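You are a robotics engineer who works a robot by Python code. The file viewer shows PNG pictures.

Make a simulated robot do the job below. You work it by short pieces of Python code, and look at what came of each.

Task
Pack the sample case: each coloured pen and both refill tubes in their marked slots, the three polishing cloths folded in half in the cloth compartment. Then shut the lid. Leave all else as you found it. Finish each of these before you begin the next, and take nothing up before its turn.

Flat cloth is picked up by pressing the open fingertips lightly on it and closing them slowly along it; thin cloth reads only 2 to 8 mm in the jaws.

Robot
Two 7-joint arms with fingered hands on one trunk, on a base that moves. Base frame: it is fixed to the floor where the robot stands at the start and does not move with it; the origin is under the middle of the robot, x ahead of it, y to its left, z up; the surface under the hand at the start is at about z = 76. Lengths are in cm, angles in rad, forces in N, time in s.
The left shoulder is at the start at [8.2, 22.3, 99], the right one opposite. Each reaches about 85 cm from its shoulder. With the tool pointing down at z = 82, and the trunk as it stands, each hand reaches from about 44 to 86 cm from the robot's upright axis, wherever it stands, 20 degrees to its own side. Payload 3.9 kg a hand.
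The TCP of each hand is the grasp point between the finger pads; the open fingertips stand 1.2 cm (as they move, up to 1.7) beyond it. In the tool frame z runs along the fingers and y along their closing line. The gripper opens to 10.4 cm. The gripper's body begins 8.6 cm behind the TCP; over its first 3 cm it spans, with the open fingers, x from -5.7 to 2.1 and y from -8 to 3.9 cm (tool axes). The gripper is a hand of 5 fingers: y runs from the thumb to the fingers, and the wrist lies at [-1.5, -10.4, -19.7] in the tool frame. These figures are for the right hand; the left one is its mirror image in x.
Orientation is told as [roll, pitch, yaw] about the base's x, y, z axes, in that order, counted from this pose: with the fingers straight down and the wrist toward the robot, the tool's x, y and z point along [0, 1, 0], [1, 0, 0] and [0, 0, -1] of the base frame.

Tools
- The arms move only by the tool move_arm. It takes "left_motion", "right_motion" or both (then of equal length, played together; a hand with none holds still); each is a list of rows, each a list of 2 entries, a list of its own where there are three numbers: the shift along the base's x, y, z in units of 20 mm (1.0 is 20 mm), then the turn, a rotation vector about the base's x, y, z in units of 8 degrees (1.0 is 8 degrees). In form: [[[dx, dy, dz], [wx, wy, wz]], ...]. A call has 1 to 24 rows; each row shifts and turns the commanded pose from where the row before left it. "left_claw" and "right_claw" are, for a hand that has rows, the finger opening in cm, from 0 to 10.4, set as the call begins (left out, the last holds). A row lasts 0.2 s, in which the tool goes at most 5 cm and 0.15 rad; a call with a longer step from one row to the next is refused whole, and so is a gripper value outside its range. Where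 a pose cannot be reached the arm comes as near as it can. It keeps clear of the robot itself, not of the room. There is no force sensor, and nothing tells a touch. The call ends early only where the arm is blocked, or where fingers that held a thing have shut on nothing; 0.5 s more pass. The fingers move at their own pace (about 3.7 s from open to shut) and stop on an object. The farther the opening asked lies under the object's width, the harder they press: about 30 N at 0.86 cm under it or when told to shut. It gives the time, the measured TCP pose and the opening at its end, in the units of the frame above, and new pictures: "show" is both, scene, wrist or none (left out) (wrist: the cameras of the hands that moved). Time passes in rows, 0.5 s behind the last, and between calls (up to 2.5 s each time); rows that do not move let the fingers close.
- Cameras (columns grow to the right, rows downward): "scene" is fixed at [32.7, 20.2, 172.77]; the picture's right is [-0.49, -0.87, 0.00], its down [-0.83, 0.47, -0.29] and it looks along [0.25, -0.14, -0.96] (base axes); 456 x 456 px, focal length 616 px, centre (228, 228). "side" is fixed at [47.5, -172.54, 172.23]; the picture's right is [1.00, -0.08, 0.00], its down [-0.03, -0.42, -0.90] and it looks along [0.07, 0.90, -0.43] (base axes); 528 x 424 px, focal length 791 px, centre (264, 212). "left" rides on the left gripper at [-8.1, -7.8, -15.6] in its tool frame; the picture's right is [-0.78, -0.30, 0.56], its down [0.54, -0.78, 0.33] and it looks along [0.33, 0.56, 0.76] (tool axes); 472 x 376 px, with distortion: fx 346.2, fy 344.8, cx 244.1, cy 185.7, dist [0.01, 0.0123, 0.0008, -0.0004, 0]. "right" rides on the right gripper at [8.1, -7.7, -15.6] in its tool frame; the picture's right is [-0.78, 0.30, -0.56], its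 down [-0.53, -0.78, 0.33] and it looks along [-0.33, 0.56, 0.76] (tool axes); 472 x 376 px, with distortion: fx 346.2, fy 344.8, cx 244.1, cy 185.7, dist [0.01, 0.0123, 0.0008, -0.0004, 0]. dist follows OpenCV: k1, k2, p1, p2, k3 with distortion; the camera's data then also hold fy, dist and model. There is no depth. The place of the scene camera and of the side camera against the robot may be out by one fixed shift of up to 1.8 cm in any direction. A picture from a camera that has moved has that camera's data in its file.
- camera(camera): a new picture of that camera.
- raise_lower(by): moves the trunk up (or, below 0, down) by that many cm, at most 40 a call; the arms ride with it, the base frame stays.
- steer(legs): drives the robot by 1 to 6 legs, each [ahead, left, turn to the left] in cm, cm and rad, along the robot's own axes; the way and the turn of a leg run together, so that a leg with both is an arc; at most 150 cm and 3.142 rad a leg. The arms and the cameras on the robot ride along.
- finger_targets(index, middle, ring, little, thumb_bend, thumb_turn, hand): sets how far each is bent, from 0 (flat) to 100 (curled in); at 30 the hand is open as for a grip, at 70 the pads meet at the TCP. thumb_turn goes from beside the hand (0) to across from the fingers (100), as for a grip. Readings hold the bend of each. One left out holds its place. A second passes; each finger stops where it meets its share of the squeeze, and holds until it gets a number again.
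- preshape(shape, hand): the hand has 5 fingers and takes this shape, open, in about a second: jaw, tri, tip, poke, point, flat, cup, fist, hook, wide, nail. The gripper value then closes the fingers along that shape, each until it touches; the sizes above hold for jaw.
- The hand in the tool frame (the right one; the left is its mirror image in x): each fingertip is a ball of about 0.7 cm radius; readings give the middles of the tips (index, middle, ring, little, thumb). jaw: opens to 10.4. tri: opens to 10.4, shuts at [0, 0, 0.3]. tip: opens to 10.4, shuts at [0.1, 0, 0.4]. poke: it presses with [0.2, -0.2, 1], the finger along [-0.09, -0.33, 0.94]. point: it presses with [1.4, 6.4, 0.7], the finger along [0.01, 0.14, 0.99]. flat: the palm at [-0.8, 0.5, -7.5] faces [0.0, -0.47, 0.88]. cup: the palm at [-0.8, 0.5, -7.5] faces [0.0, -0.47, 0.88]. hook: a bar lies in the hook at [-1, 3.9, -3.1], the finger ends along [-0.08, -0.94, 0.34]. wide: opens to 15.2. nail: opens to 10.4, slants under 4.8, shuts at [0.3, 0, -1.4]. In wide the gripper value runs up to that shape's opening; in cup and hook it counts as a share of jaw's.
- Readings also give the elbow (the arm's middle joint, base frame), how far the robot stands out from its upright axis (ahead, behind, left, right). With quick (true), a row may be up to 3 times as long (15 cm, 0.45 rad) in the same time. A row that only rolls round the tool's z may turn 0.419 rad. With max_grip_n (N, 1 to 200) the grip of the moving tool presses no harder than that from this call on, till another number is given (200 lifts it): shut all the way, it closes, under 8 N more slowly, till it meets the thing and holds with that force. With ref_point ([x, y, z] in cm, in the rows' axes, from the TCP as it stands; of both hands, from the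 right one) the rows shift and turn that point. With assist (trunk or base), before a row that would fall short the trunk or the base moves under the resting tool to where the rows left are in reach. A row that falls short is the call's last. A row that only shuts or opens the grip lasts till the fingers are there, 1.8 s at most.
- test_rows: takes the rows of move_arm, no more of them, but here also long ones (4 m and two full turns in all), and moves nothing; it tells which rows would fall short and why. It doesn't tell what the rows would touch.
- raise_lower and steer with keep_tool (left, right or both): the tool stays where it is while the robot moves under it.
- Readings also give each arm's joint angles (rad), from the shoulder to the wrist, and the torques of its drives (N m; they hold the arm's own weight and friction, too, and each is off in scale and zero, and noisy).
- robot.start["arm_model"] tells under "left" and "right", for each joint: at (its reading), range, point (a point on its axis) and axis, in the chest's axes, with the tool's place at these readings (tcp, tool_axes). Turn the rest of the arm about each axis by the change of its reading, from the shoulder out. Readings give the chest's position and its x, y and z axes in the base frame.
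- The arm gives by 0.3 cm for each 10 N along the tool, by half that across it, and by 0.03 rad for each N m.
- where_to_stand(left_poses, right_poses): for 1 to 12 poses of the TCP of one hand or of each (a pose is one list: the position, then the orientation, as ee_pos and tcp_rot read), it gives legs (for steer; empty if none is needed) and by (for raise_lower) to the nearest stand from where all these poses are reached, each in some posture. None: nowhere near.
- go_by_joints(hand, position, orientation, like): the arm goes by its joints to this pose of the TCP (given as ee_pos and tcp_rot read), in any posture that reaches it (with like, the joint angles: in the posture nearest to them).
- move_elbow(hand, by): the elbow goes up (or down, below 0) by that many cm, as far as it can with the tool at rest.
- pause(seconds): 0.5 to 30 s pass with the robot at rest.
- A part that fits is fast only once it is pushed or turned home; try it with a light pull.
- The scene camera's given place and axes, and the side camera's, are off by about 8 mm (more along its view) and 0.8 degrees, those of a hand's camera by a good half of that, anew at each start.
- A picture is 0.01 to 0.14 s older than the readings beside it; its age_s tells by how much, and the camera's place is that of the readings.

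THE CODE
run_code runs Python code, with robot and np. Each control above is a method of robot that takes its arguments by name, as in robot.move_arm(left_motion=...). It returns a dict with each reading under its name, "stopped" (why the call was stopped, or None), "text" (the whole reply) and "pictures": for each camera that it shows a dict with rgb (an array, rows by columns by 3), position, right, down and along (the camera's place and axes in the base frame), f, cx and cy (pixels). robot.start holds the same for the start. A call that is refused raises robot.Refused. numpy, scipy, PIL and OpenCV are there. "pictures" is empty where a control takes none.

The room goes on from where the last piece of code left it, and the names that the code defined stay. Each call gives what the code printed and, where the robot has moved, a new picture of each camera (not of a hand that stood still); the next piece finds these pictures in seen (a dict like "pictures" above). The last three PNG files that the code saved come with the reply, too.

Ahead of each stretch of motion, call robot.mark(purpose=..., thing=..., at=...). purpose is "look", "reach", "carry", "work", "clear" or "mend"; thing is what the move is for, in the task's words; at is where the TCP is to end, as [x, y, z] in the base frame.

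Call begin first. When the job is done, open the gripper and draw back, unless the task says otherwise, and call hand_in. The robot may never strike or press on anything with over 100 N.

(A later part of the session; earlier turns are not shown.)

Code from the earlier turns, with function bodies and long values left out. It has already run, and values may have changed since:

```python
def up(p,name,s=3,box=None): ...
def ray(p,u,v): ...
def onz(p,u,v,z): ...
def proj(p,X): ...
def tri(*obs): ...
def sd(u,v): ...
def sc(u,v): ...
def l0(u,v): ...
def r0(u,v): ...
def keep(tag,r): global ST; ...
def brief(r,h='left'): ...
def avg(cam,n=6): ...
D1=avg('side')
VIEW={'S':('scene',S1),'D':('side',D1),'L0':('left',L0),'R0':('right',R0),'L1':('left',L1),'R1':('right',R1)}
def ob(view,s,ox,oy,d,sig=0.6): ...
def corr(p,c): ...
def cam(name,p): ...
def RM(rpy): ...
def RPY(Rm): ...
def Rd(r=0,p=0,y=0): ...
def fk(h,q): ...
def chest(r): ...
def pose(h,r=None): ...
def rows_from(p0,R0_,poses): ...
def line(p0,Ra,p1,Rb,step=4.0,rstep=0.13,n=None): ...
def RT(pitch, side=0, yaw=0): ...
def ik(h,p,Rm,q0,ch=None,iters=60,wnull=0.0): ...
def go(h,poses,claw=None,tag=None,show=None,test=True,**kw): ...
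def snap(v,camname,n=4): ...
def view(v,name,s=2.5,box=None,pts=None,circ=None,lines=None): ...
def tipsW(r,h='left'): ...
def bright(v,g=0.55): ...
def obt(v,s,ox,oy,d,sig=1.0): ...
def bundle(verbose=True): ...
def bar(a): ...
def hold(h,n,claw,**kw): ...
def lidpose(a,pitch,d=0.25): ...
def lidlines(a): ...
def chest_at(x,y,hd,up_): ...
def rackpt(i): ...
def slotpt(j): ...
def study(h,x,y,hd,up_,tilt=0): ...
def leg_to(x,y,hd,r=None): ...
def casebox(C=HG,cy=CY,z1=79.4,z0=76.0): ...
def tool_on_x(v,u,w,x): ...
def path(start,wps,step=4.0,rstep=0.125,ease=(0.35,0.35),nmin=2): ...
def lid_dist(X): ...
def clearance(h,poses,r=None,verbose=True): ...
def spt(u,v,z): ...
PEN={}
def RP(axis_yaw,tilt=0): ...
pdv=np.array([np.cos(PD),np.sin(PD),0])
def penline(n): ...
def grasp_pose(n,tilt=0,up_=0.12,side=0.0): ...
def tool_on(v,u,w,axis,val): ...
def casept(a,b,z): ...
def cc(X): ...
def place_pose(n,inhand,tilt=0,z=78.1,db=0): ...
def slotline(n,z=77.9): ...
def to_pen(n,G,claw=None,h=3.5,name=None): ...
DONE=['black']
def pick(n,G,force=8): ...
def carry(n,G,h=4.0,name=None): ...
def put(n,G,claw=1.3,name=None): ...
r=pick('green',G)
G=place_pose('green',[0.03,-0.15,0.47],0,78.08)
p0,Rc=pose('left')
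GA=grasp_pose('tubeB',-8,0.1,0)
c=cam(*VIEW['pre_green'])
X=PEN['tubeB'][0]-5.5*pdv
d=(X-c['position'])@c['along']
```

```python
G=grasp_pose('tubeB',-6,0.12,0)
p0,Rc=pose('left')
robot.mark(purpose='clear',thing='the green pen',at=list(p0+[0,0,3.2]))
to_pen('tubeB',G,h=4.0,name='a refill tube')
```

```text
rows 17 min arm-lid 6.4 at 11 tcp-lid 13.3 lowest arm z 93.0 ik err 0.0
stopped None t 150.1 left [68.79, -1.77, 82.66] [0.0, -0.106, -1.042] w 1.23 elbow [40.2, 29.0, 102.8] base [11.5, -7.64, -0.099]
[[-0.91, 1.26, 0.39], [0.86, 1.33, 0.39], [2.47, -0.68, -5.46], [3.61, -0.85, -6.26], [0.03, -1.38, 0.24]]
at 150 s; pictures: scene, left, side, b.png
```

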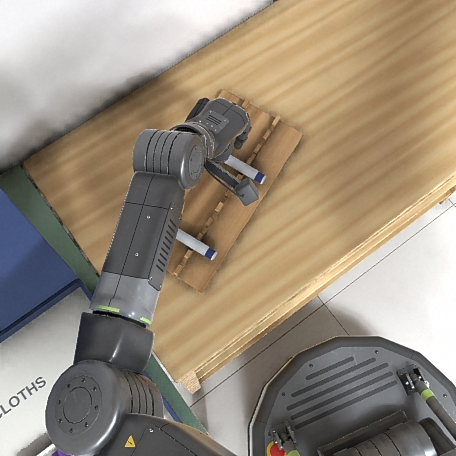

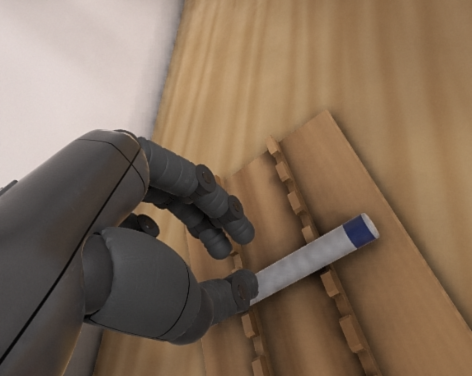

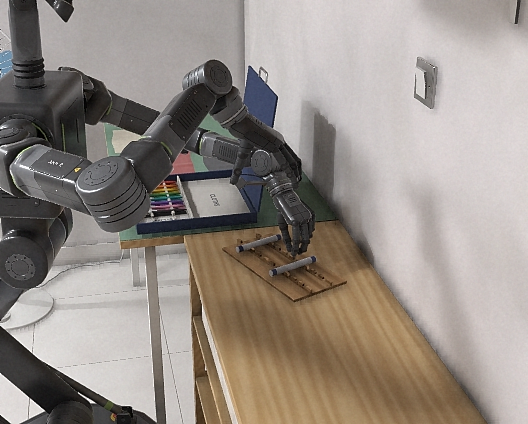

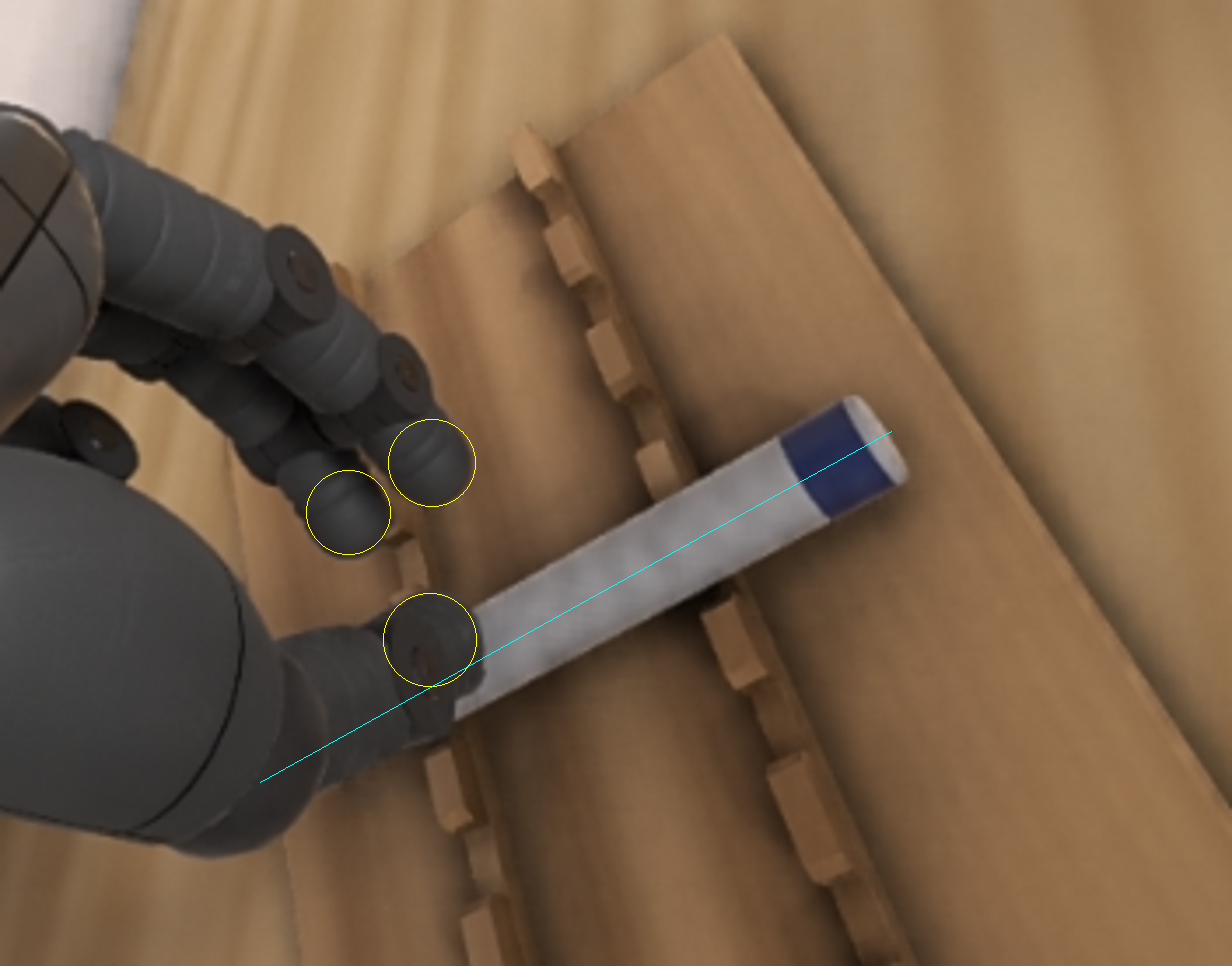

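```python
r=go('left',path(pose('left'),[G],step=1.3,ease=(0.2,0.25)),claw=2.6); print('at',np.array(r['left_ee_pos'])-G[0])
r=hold('left',1,0,max_grip_n=8); brief(r); print(r['left_fingertips'])
snap('g_tubeB','left'); view('g_tubeB','b.png',3.5,(120,100,472,376),lines=[penline('tubeB')])
if r['left_grip_width']>0.8:
    G=place_pose('t9',[0,-0.05,0.47],-20,78.7,0.25); carry('tubeB',G,h=3.5,name='a refill tube')
```

```text
at [ 0.02  0.04 -0.06]
stopped None t 153.0 left [68.86, -1.66, 78.6] [0.0, -0.106, -1.042] w 1.19 elbow [39.7, 28.0, 101.2] base [11.5, -7.64, -0.099]
[[-0.91, 1.07, 0.43], [0.96, 1.08, 0.4], [2.57, -0.65, -6.12], [3.56, -0.68, -6.67], [0.01, -1.46, 0.21]]
rows 13 min arm-lid 7.9 at 4 tcp-lid 18.6 lowest arm z 91.7 ik err 0.01
stopped None t 157.0 left [36.44, 26.86, 82.73] [-0.002, -0.352, -1.424] w 1.15 elbow [16.2, 47.01, 120.9] base [11.5, -7.64, -0.099]
[[-0.91, 1.07, 0.43], [0.96, 1.08, 0.4], [2.51, -0.56, -6.4], [3.69, -0.63, -6.98], [0.01, -1.46, 0.21]] [0.873, 1.728, -1.716, 1.85, 2.859, -0.874, -2.257]
at 157 s; pictures: scene, left, side, b.png, a.png
```

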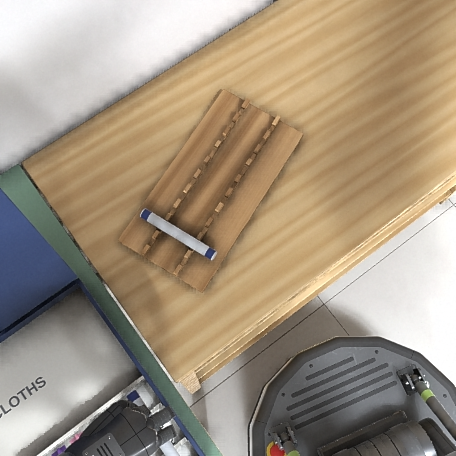

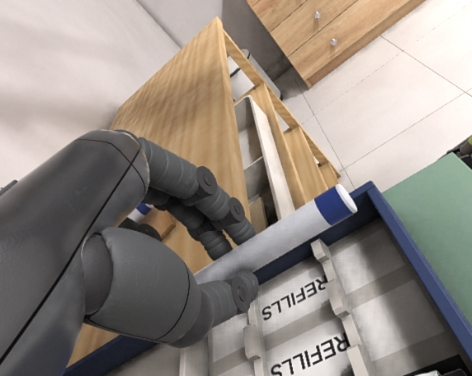

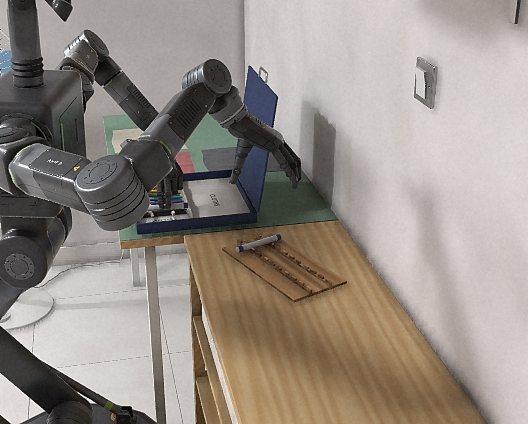

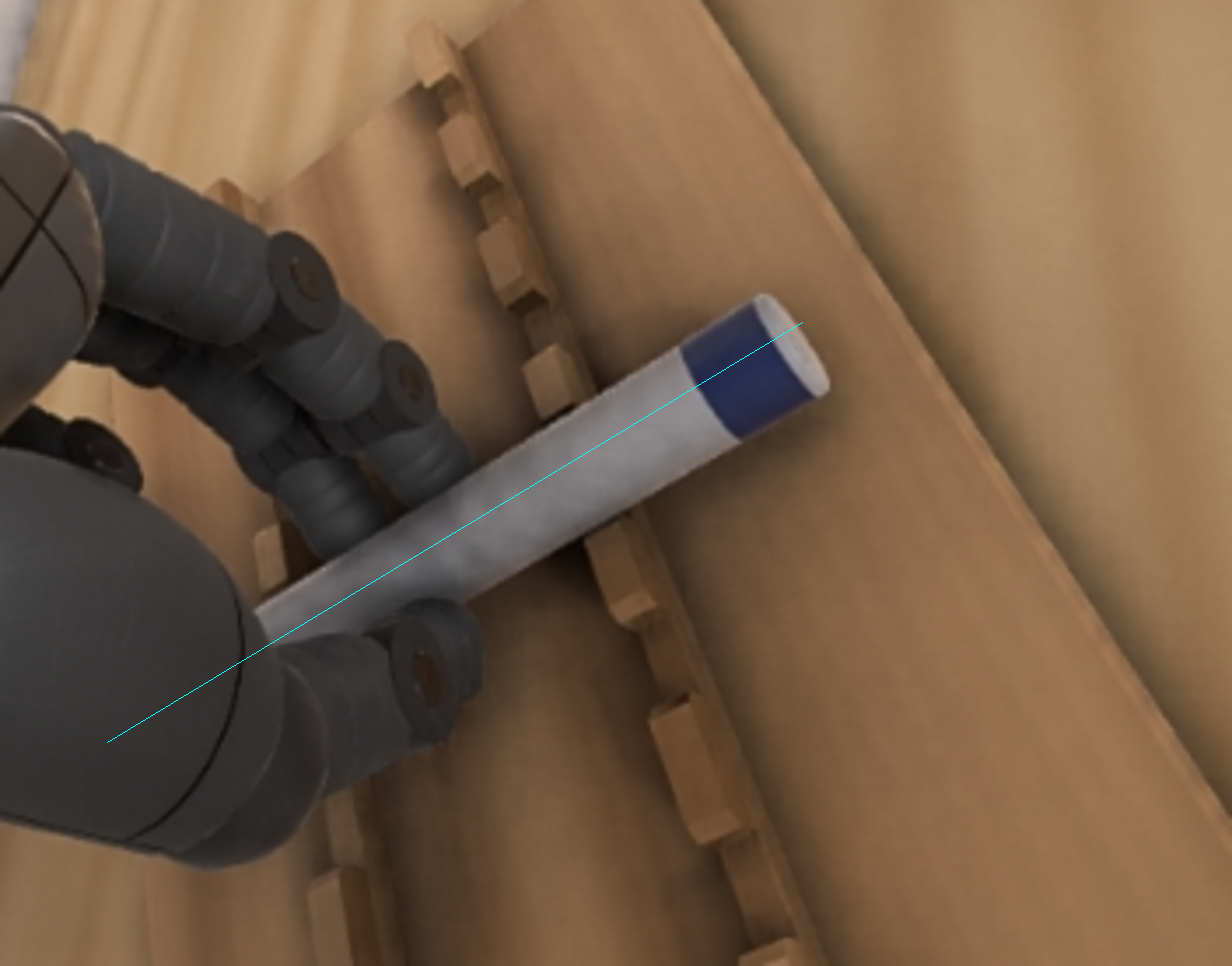

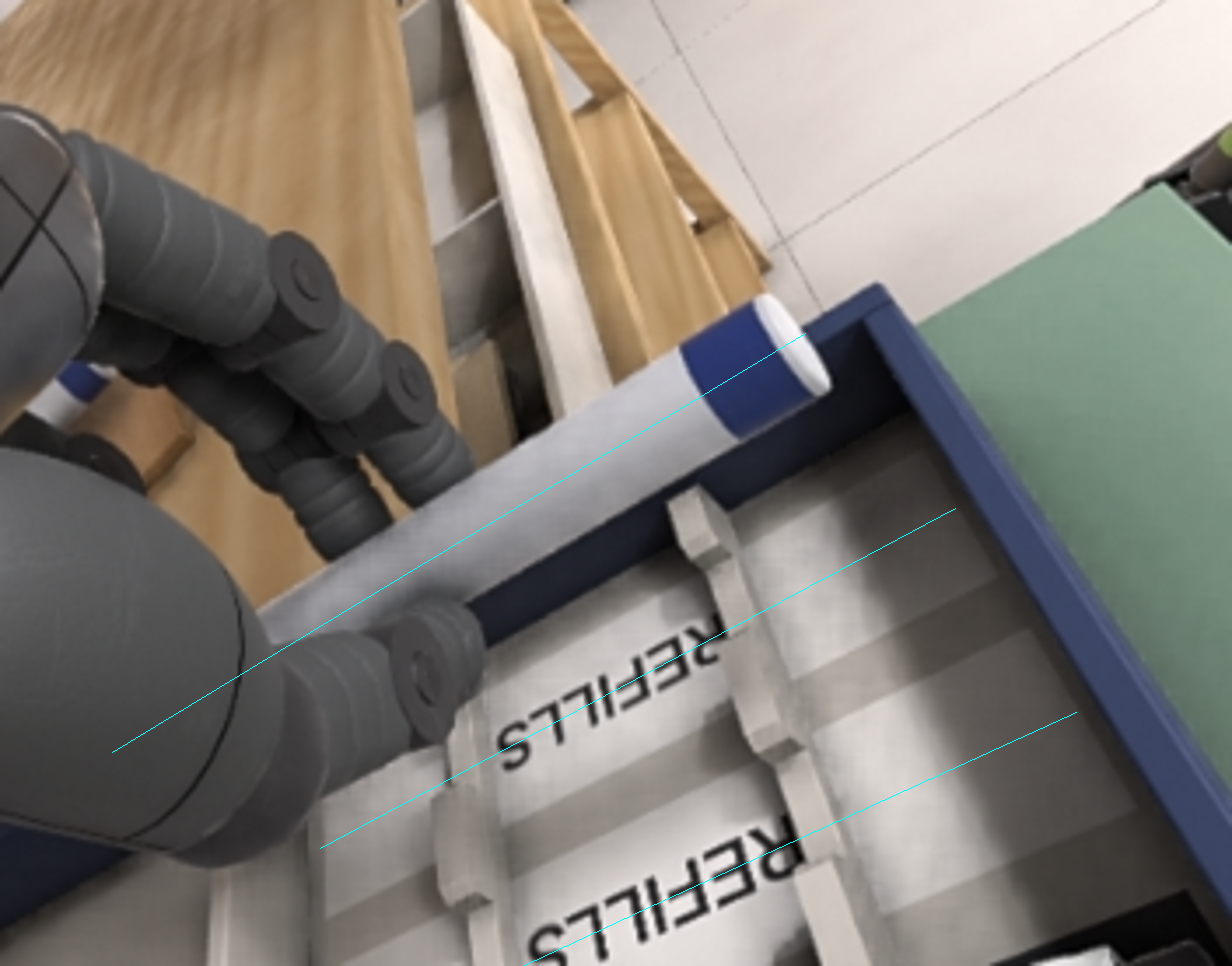

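```python
c=cam(*VIEW['h_tubeB'])
print([cc(onz(c,120+u/3.5,100+v/3.5,78.1)) for u,v in [(697,487),(722,546),(746,632),(787,738),(833,858)]])
print('wall',[cc(onz(c,120+u/3.5,100+v/3.5,79.6)) for u,v in [(864,318),(878,283)]], ST['left_bend'])
G=place_pose('t9',[0,-0.17,0.47],-20,78.6,0.2)
r=go('left',path(pose('left'),[G],step=0.9,ease=(0.5,0.25))); print('at',np.array(r['left_ee_pos'])-G[0],np.array(r['left_tcp_rot'])-RPY(G[1]),r['left_grip_width'],r['left_joint angles'],r['left_bend'])
snap('p_tubeB','left'); view('p_tubeB','a.png',3.5,(120,100,472,376),lines=[slotline(k,78.25) for k in ('t8','t9')]+[slotline(k,76.75) for k in ('t8','t9')])
```

```text
[array([-29.12, -16.55,  78.1 ]), array([-29.18, -15.11,  78.1 ]), array([-29.05, -13.37,  78.1 ]), array([-29.09, -11.44,  78.1 ]), array([-29.11,  -9.6 ,  78.1 ])]
wall [array([-33.26, -16.51,  79.6 ]), array([-33.74, -17.04,  79.6 ])] [67.0, 67.0, 100.0, 100.0, 64.0, 100.0]
at [-0.    0.03  0.02] [-0.    0.01  0.  ] 1.15 [1.185, 1.665, -2.075, 1.791, 2.859, -0.838, -2.3] [67.0, 67.0, 100.0, 100.0, 64.0, 100.0]
at 159 s; pictures: scene, left, side, a.png
```

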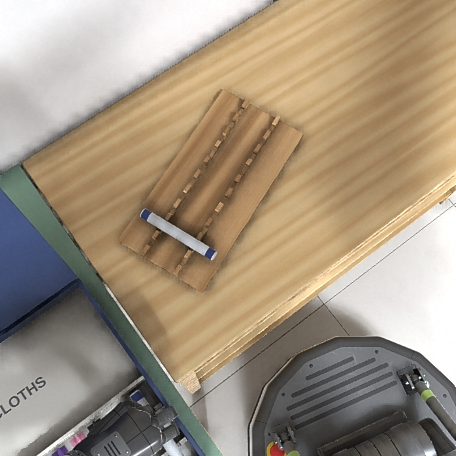

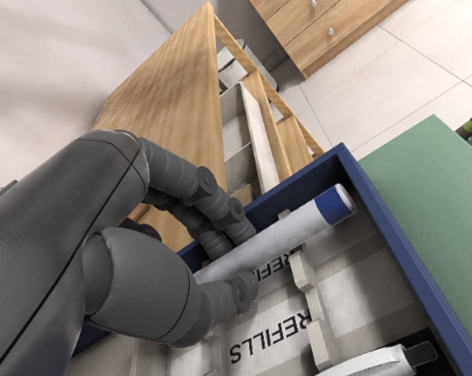

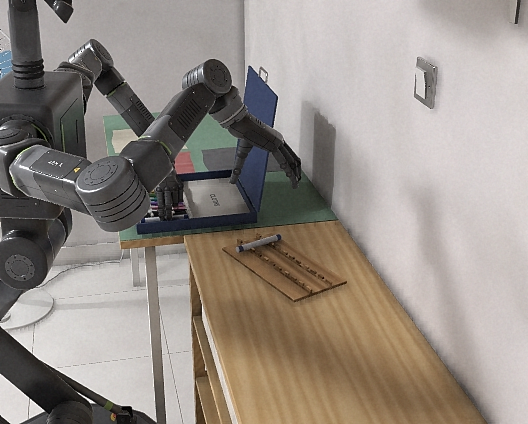

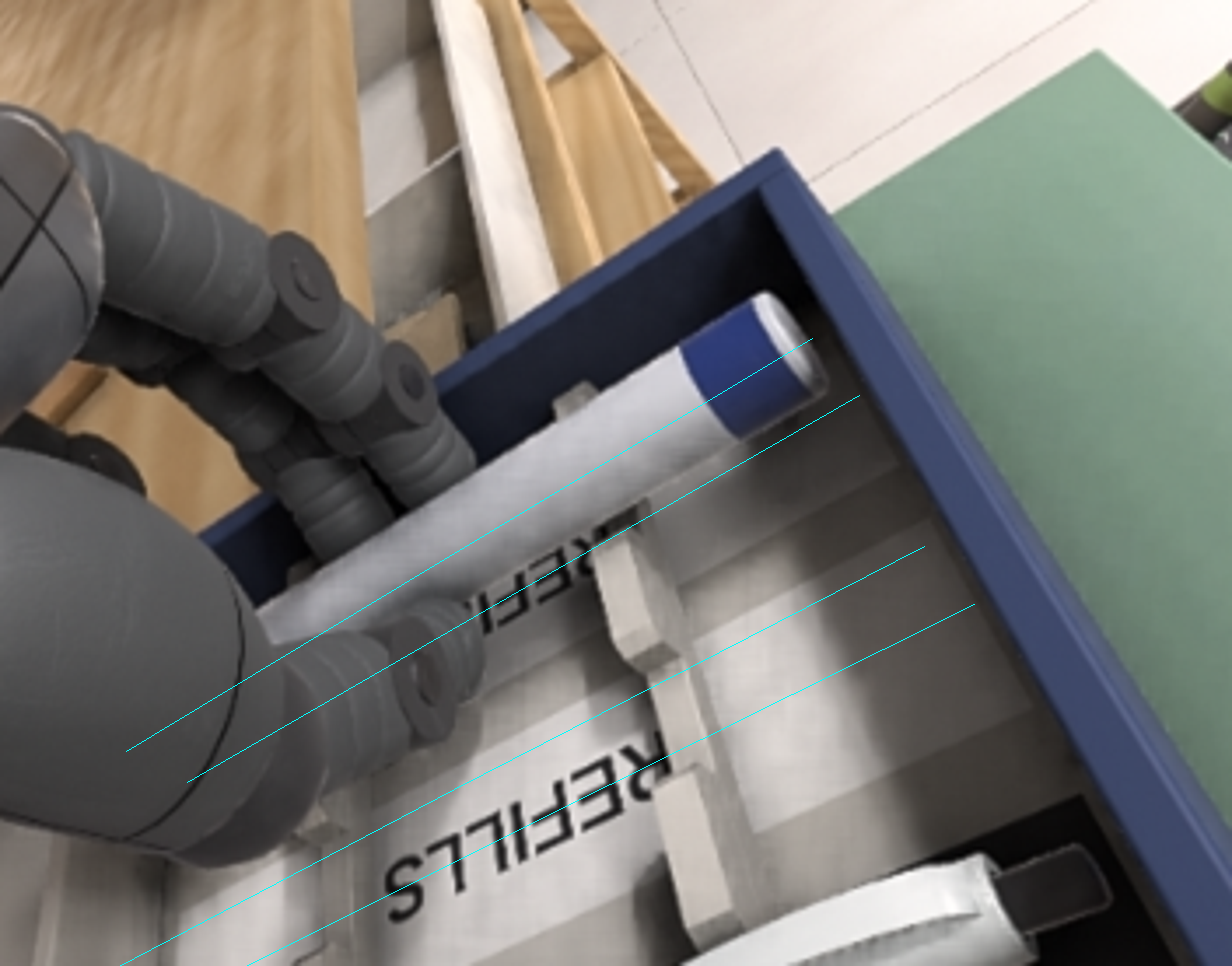

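```python
robot.mark(purpose='clear',thing='a refill tube',at=list(pose('left')[0]+[0,0,3.2]))
r=keep('ft',robot.finger_targets(thumb_bend=57,hand='left')); brief(r); print(r['left_fingertips'],r['left_bend'])
snap('r_tubeB','left'); DONE.append('tubeB'); view('r_tubeB','a.png',3.5,(120,100,472,376),lines=[slotline(k,78.25) for k in ('t8','t9')])
```

```text
stopped None t 159.6 left [36.43, 26.72, 79.14] [-0.002, -0.342, -1.415] w 2.45 elbow [17.2, 47.1, 118.29] base [11.5, -7.64, -0.099]
[[-0.87, 1.14, 0.39], [0.89, 1.16, 0.36], [2.51, -0.56, -6.4], [3.57, -0.59, -6.88], [0.09, -2.63, 0.29]] [66.0, 66.0, 100.0, 100.0, 58.0, 100.0]
at 160 s; pictures: scene, left, side, a.png
```

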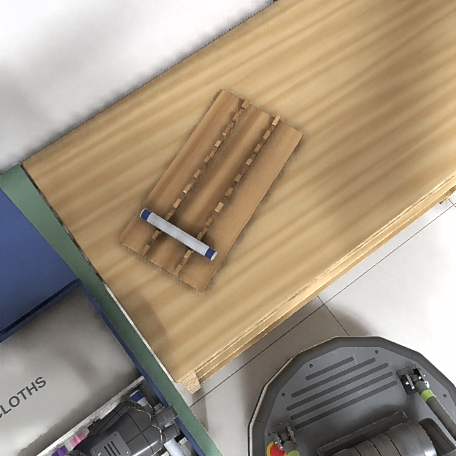

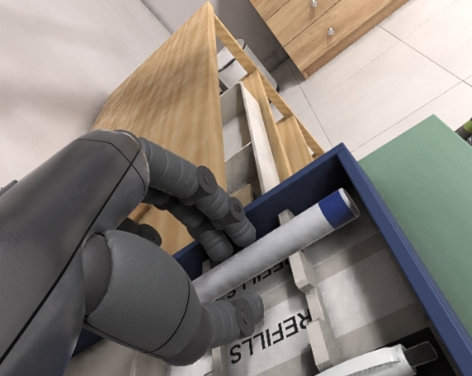

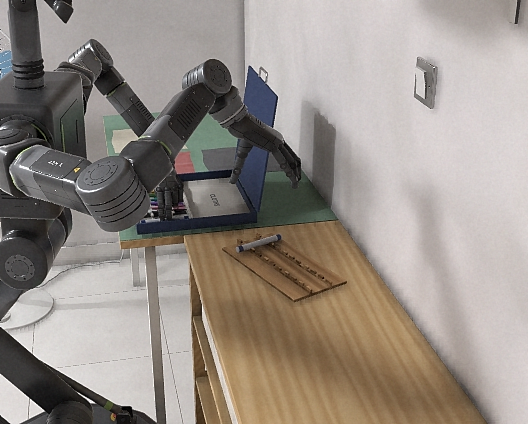

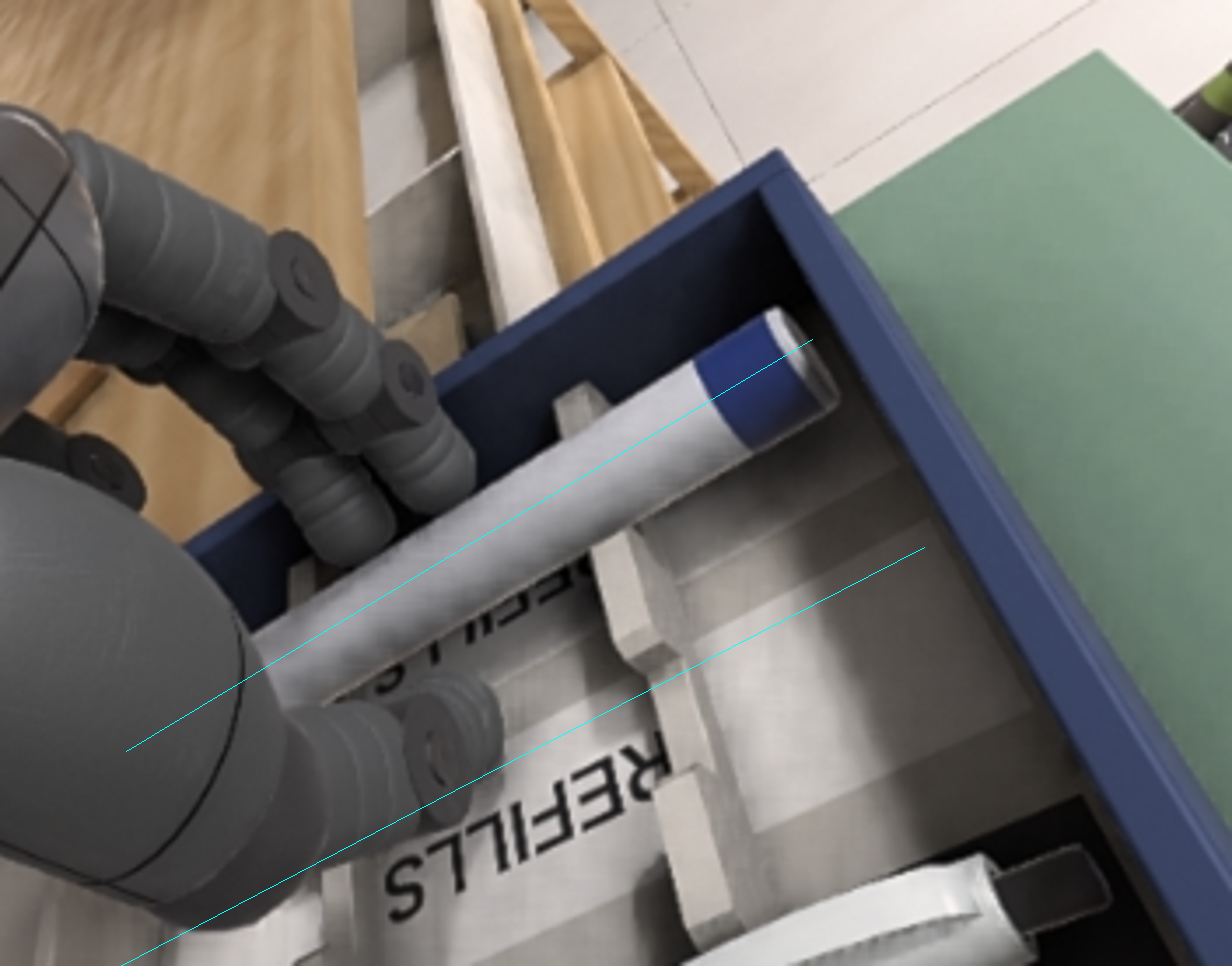

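```python
G=grasp_pose('tubeA',-4,0.12,0)
to_pen('tubeA',G,h=4.0,name='the second refill tube')
```

```text
rows 10 min arm-lid 5.3 at 9 tcp-lid 15.3 lowest arm z 89.9 ik err 0.01
stopped None t 162.4 left [61.46, 11.12, 82.6] [0.002, -0.073, -1.042] w 2.38 elbow [36.4, 39.5, 116.0] base [11.5, -7.64, -0.099]
[[-0.87, 1.14, 0.39], [0.89, 1.16, 0.36], [2.51, -0.56, -6.4], [3.57, -0.59, -6.88], [0.09, -2.63, 0.29]]
at 162 s; pictures: scene, left, side, b.png
```

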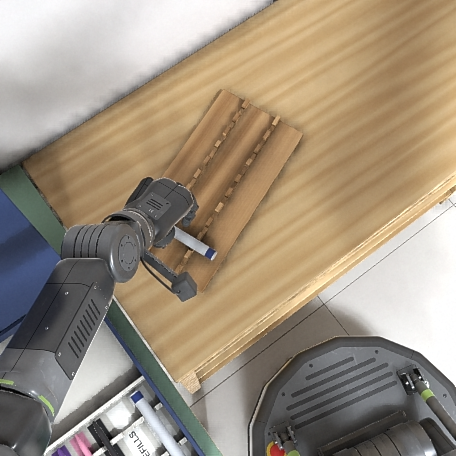

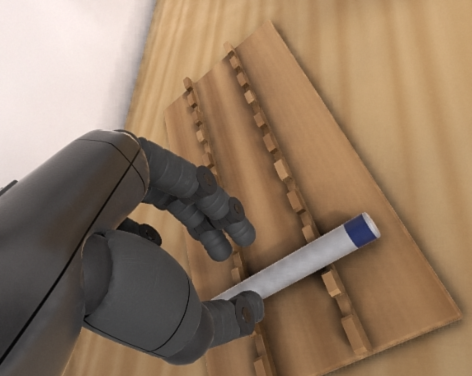

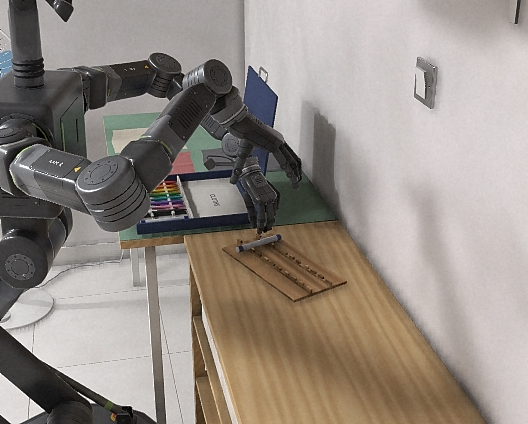

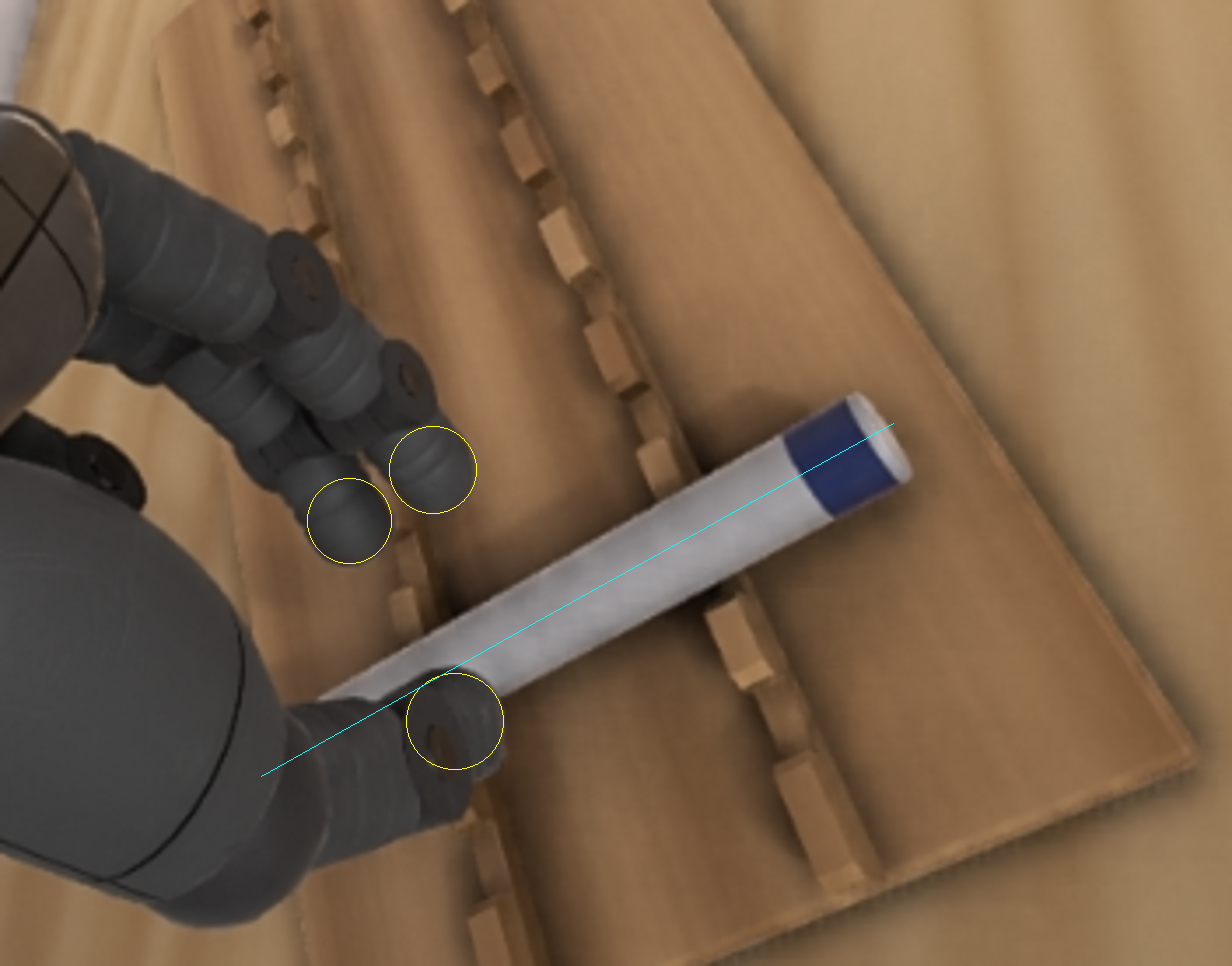

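```python
r=go('left',path(pose('left'),[G],step=1.3,ease=(0.2,0.25)),claw=2.7); print('at',np.array(r['left_ee_pos'])-G[0],r['left_fingertips'])
r=hold('left',1,0,max_grip_n=8); brief(r); print(r['left_fingertips'])
if r['left_grip_width']>0.8:
    G=place_pose('t8',[0,-0.15,0.47],-6,78.5,0.1); carry('tubeA',G,h=3.8,name='the second refill tube')
```

```text
at [-0.03  0.02 -0.04] [[-0.91, 2.04, 0.39], [0.91, 2.1, 0.37], [2.51, -0.73, -5.56], [3.57, -0.73, -6.24], [-0.07, -2.2, 0.3]]
stopped None t 165.4 left [61.38, 11.29, 78.62] [0.002, -0.073, -1.042] w 1.26 elbow [36.8, 38.79, 113.7] base [11.5, -7.64, -0.099]
[[-1.0, 1.13, 0.32], [0.81, 1.09, 0.41], [2.48, -0.71, -6.0], [3.61, -0.78, -6.64], [-0.04, -1.5, 0.17]]
rows 11 min arm-lid 5.0 at 0 tcp-lid 14.6 lowest arm z 92.1 ik err 0.0
stopped None t 168.6 left [35.86, 30.23, 82.83] [-0.005, -0.103, -1.416] w 1.19 elbow [11.4, 46.8, 119.3] base [11.5, -7.64, -0.099]
[[-0.88, 1.05, 0.38], [0.81, 1.09, 0.41], [2.47, -0.49, -6.45], [3.78, -0.6, -7.0], [-0.01, -1.44, 0.32]] [1.408, 1.852, -2.032, 1.95, 2.309, -0.876, -1.772]
at 169 s; pictures: scene, left, side, a.png
```

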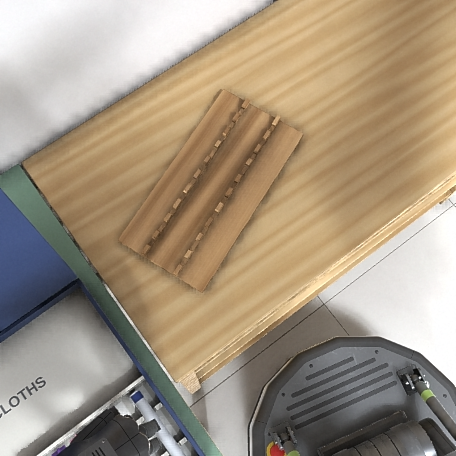

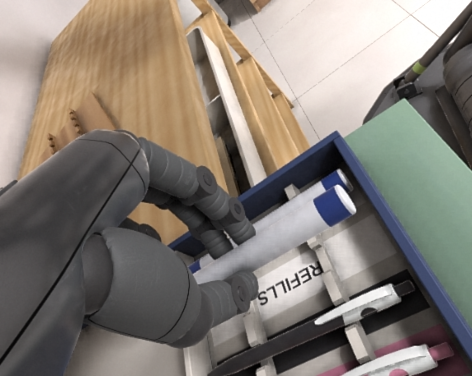

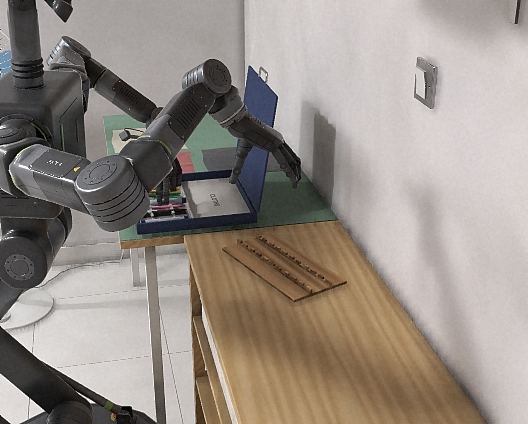

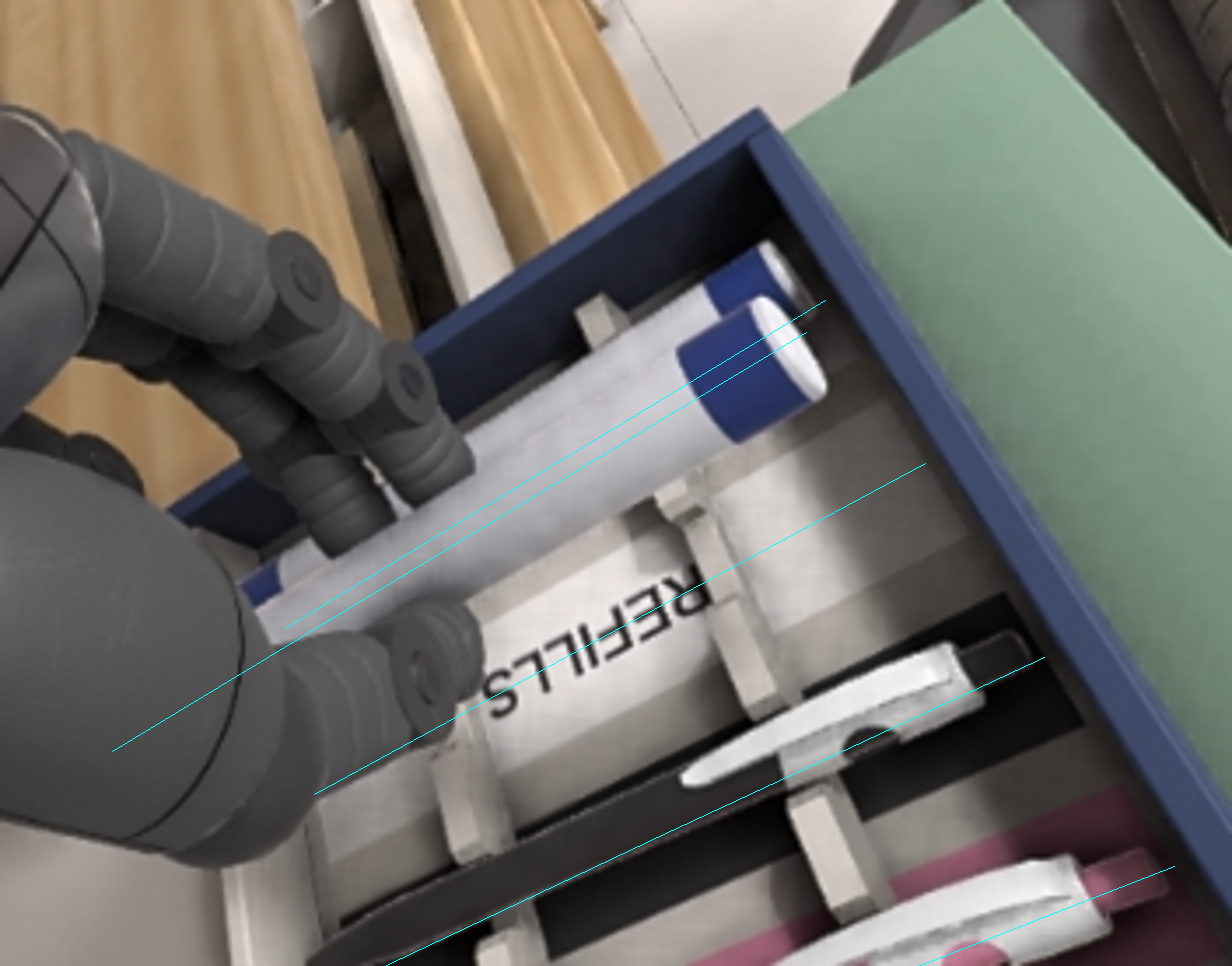

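```python
G=place_pose('t8',[0.03,-0.18,0.47],-6,78.45,0.1)
put('tubeA',G,2.1,name='the second refill tube')
```

```text
at [ 0.05 -0.07 -0.01] [ 0.01  0.   -0.  ] 1.19
stopped None t 171.2 left [35.9, 30.24, 78.92] [0.007, -0.103, -1.417] w 2.13 elbow [14.0, 47.1, 118.6] base [11.5, -7.64, -0.099]
[[-0.89, 1.76, 0.39], [0.8, 1.67, 0.42], [2.51, -0.76, -5.95], [3.67, -0.76, -6.71], [-0.02, -1.94, 0.35]]
at 171 s; pictures: scene, left, side, a.png
```

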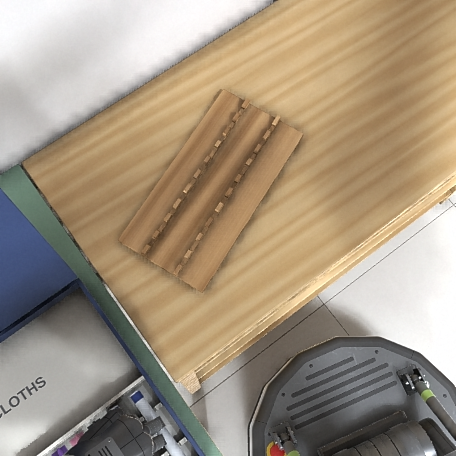

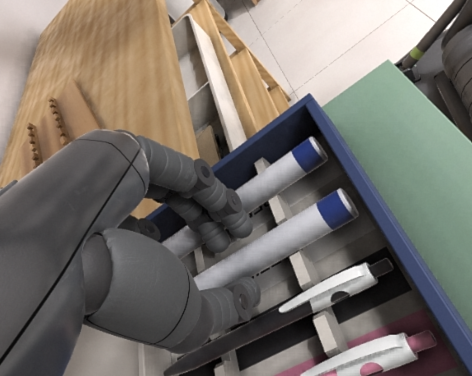

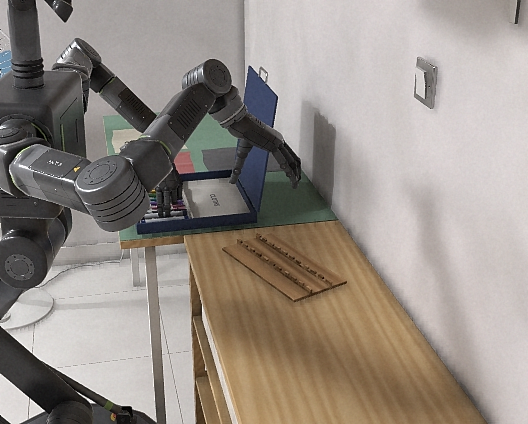

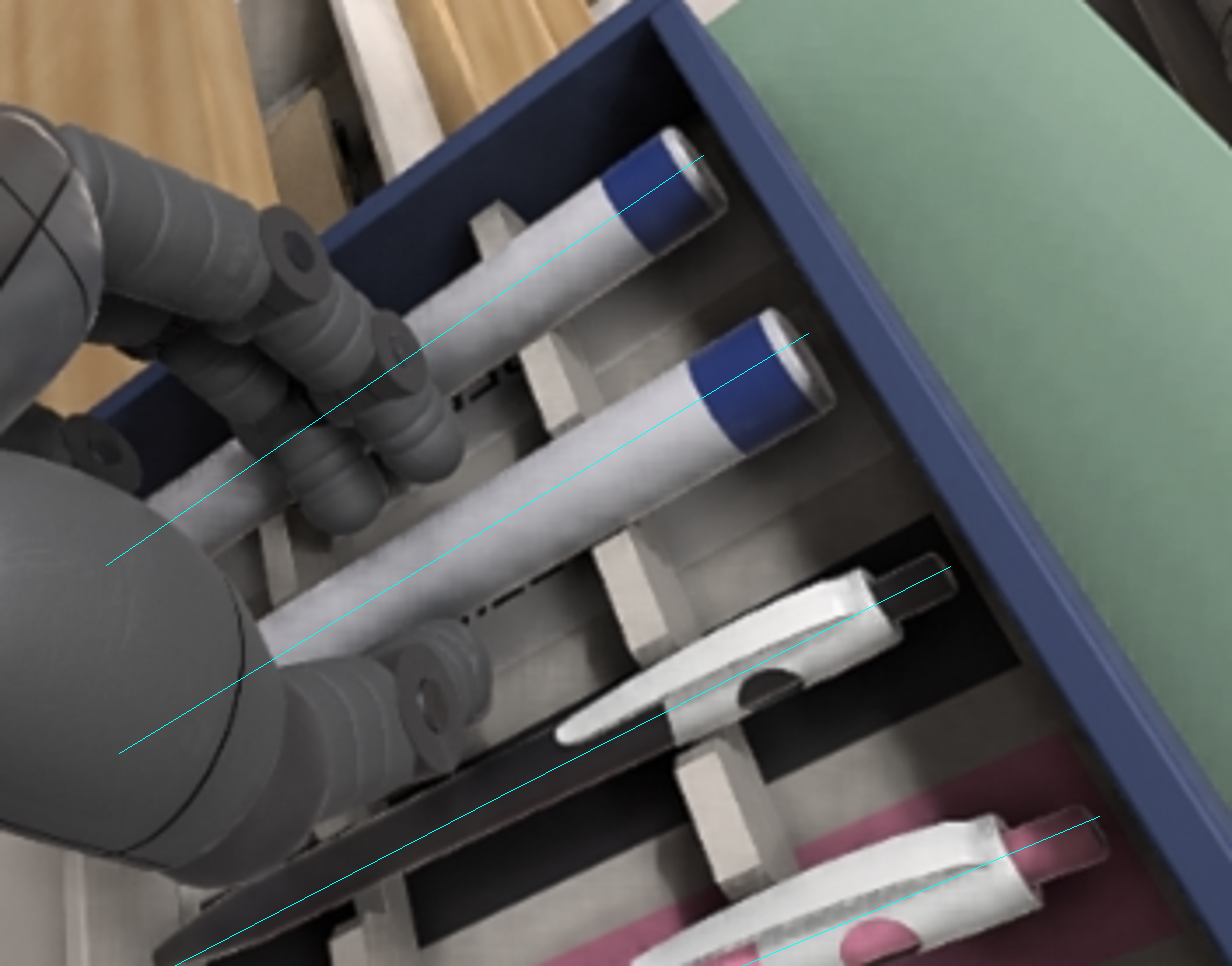

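```python
Dc=cam(*VIEW['D2'])
CL={}
for n,cs in dict(cream=[(77,123),(479,97),(527,232),(92,258)],red=[(105,280),(540,250),(120,441)],grey=[(610,241),(1027,213),(1128,363)]).items():
    X=[onz(Dc,100+u/6,110+v/6,76.2) for u,v in cs]; CL[n]=X; print(n,[cc(x)[:2] for x in X])
print('table',[cc(onz(Dc,u,v,76.0))[:2] for u,v in [(103.5,116),(255.5,106),(120.3,240.7),(338,219.5)]])
D0=avg('side')
up(VIEW['D2'][1],'a.png',5,(0,200,220,424))
up(robot.start['pictures']['side'],'b.png',5,(0,0,160,200))
up(D1,'c.png',5,(0,0,160,260))
```

```text
cream [array([-34.75,  73.07]), array([-9.74, 72.46]), array([-10.41,  47.23]), array([-35.42,  48.59])]
red [array([-34.93,  44.81]), array([-10.12,  44.06]), array([-35.79,  20.57])]
grey [array([-5.94, 44.63]), array([18.81, 43.77]), array([18.43, 19.26])]
table [array([-37.19,  92.34]), array([24.07, 91.81]), array([-38.52, -19.32]), array([ 22.66, -19.91])]
at 171 s; pictures: a.png, b.png, c.png
```

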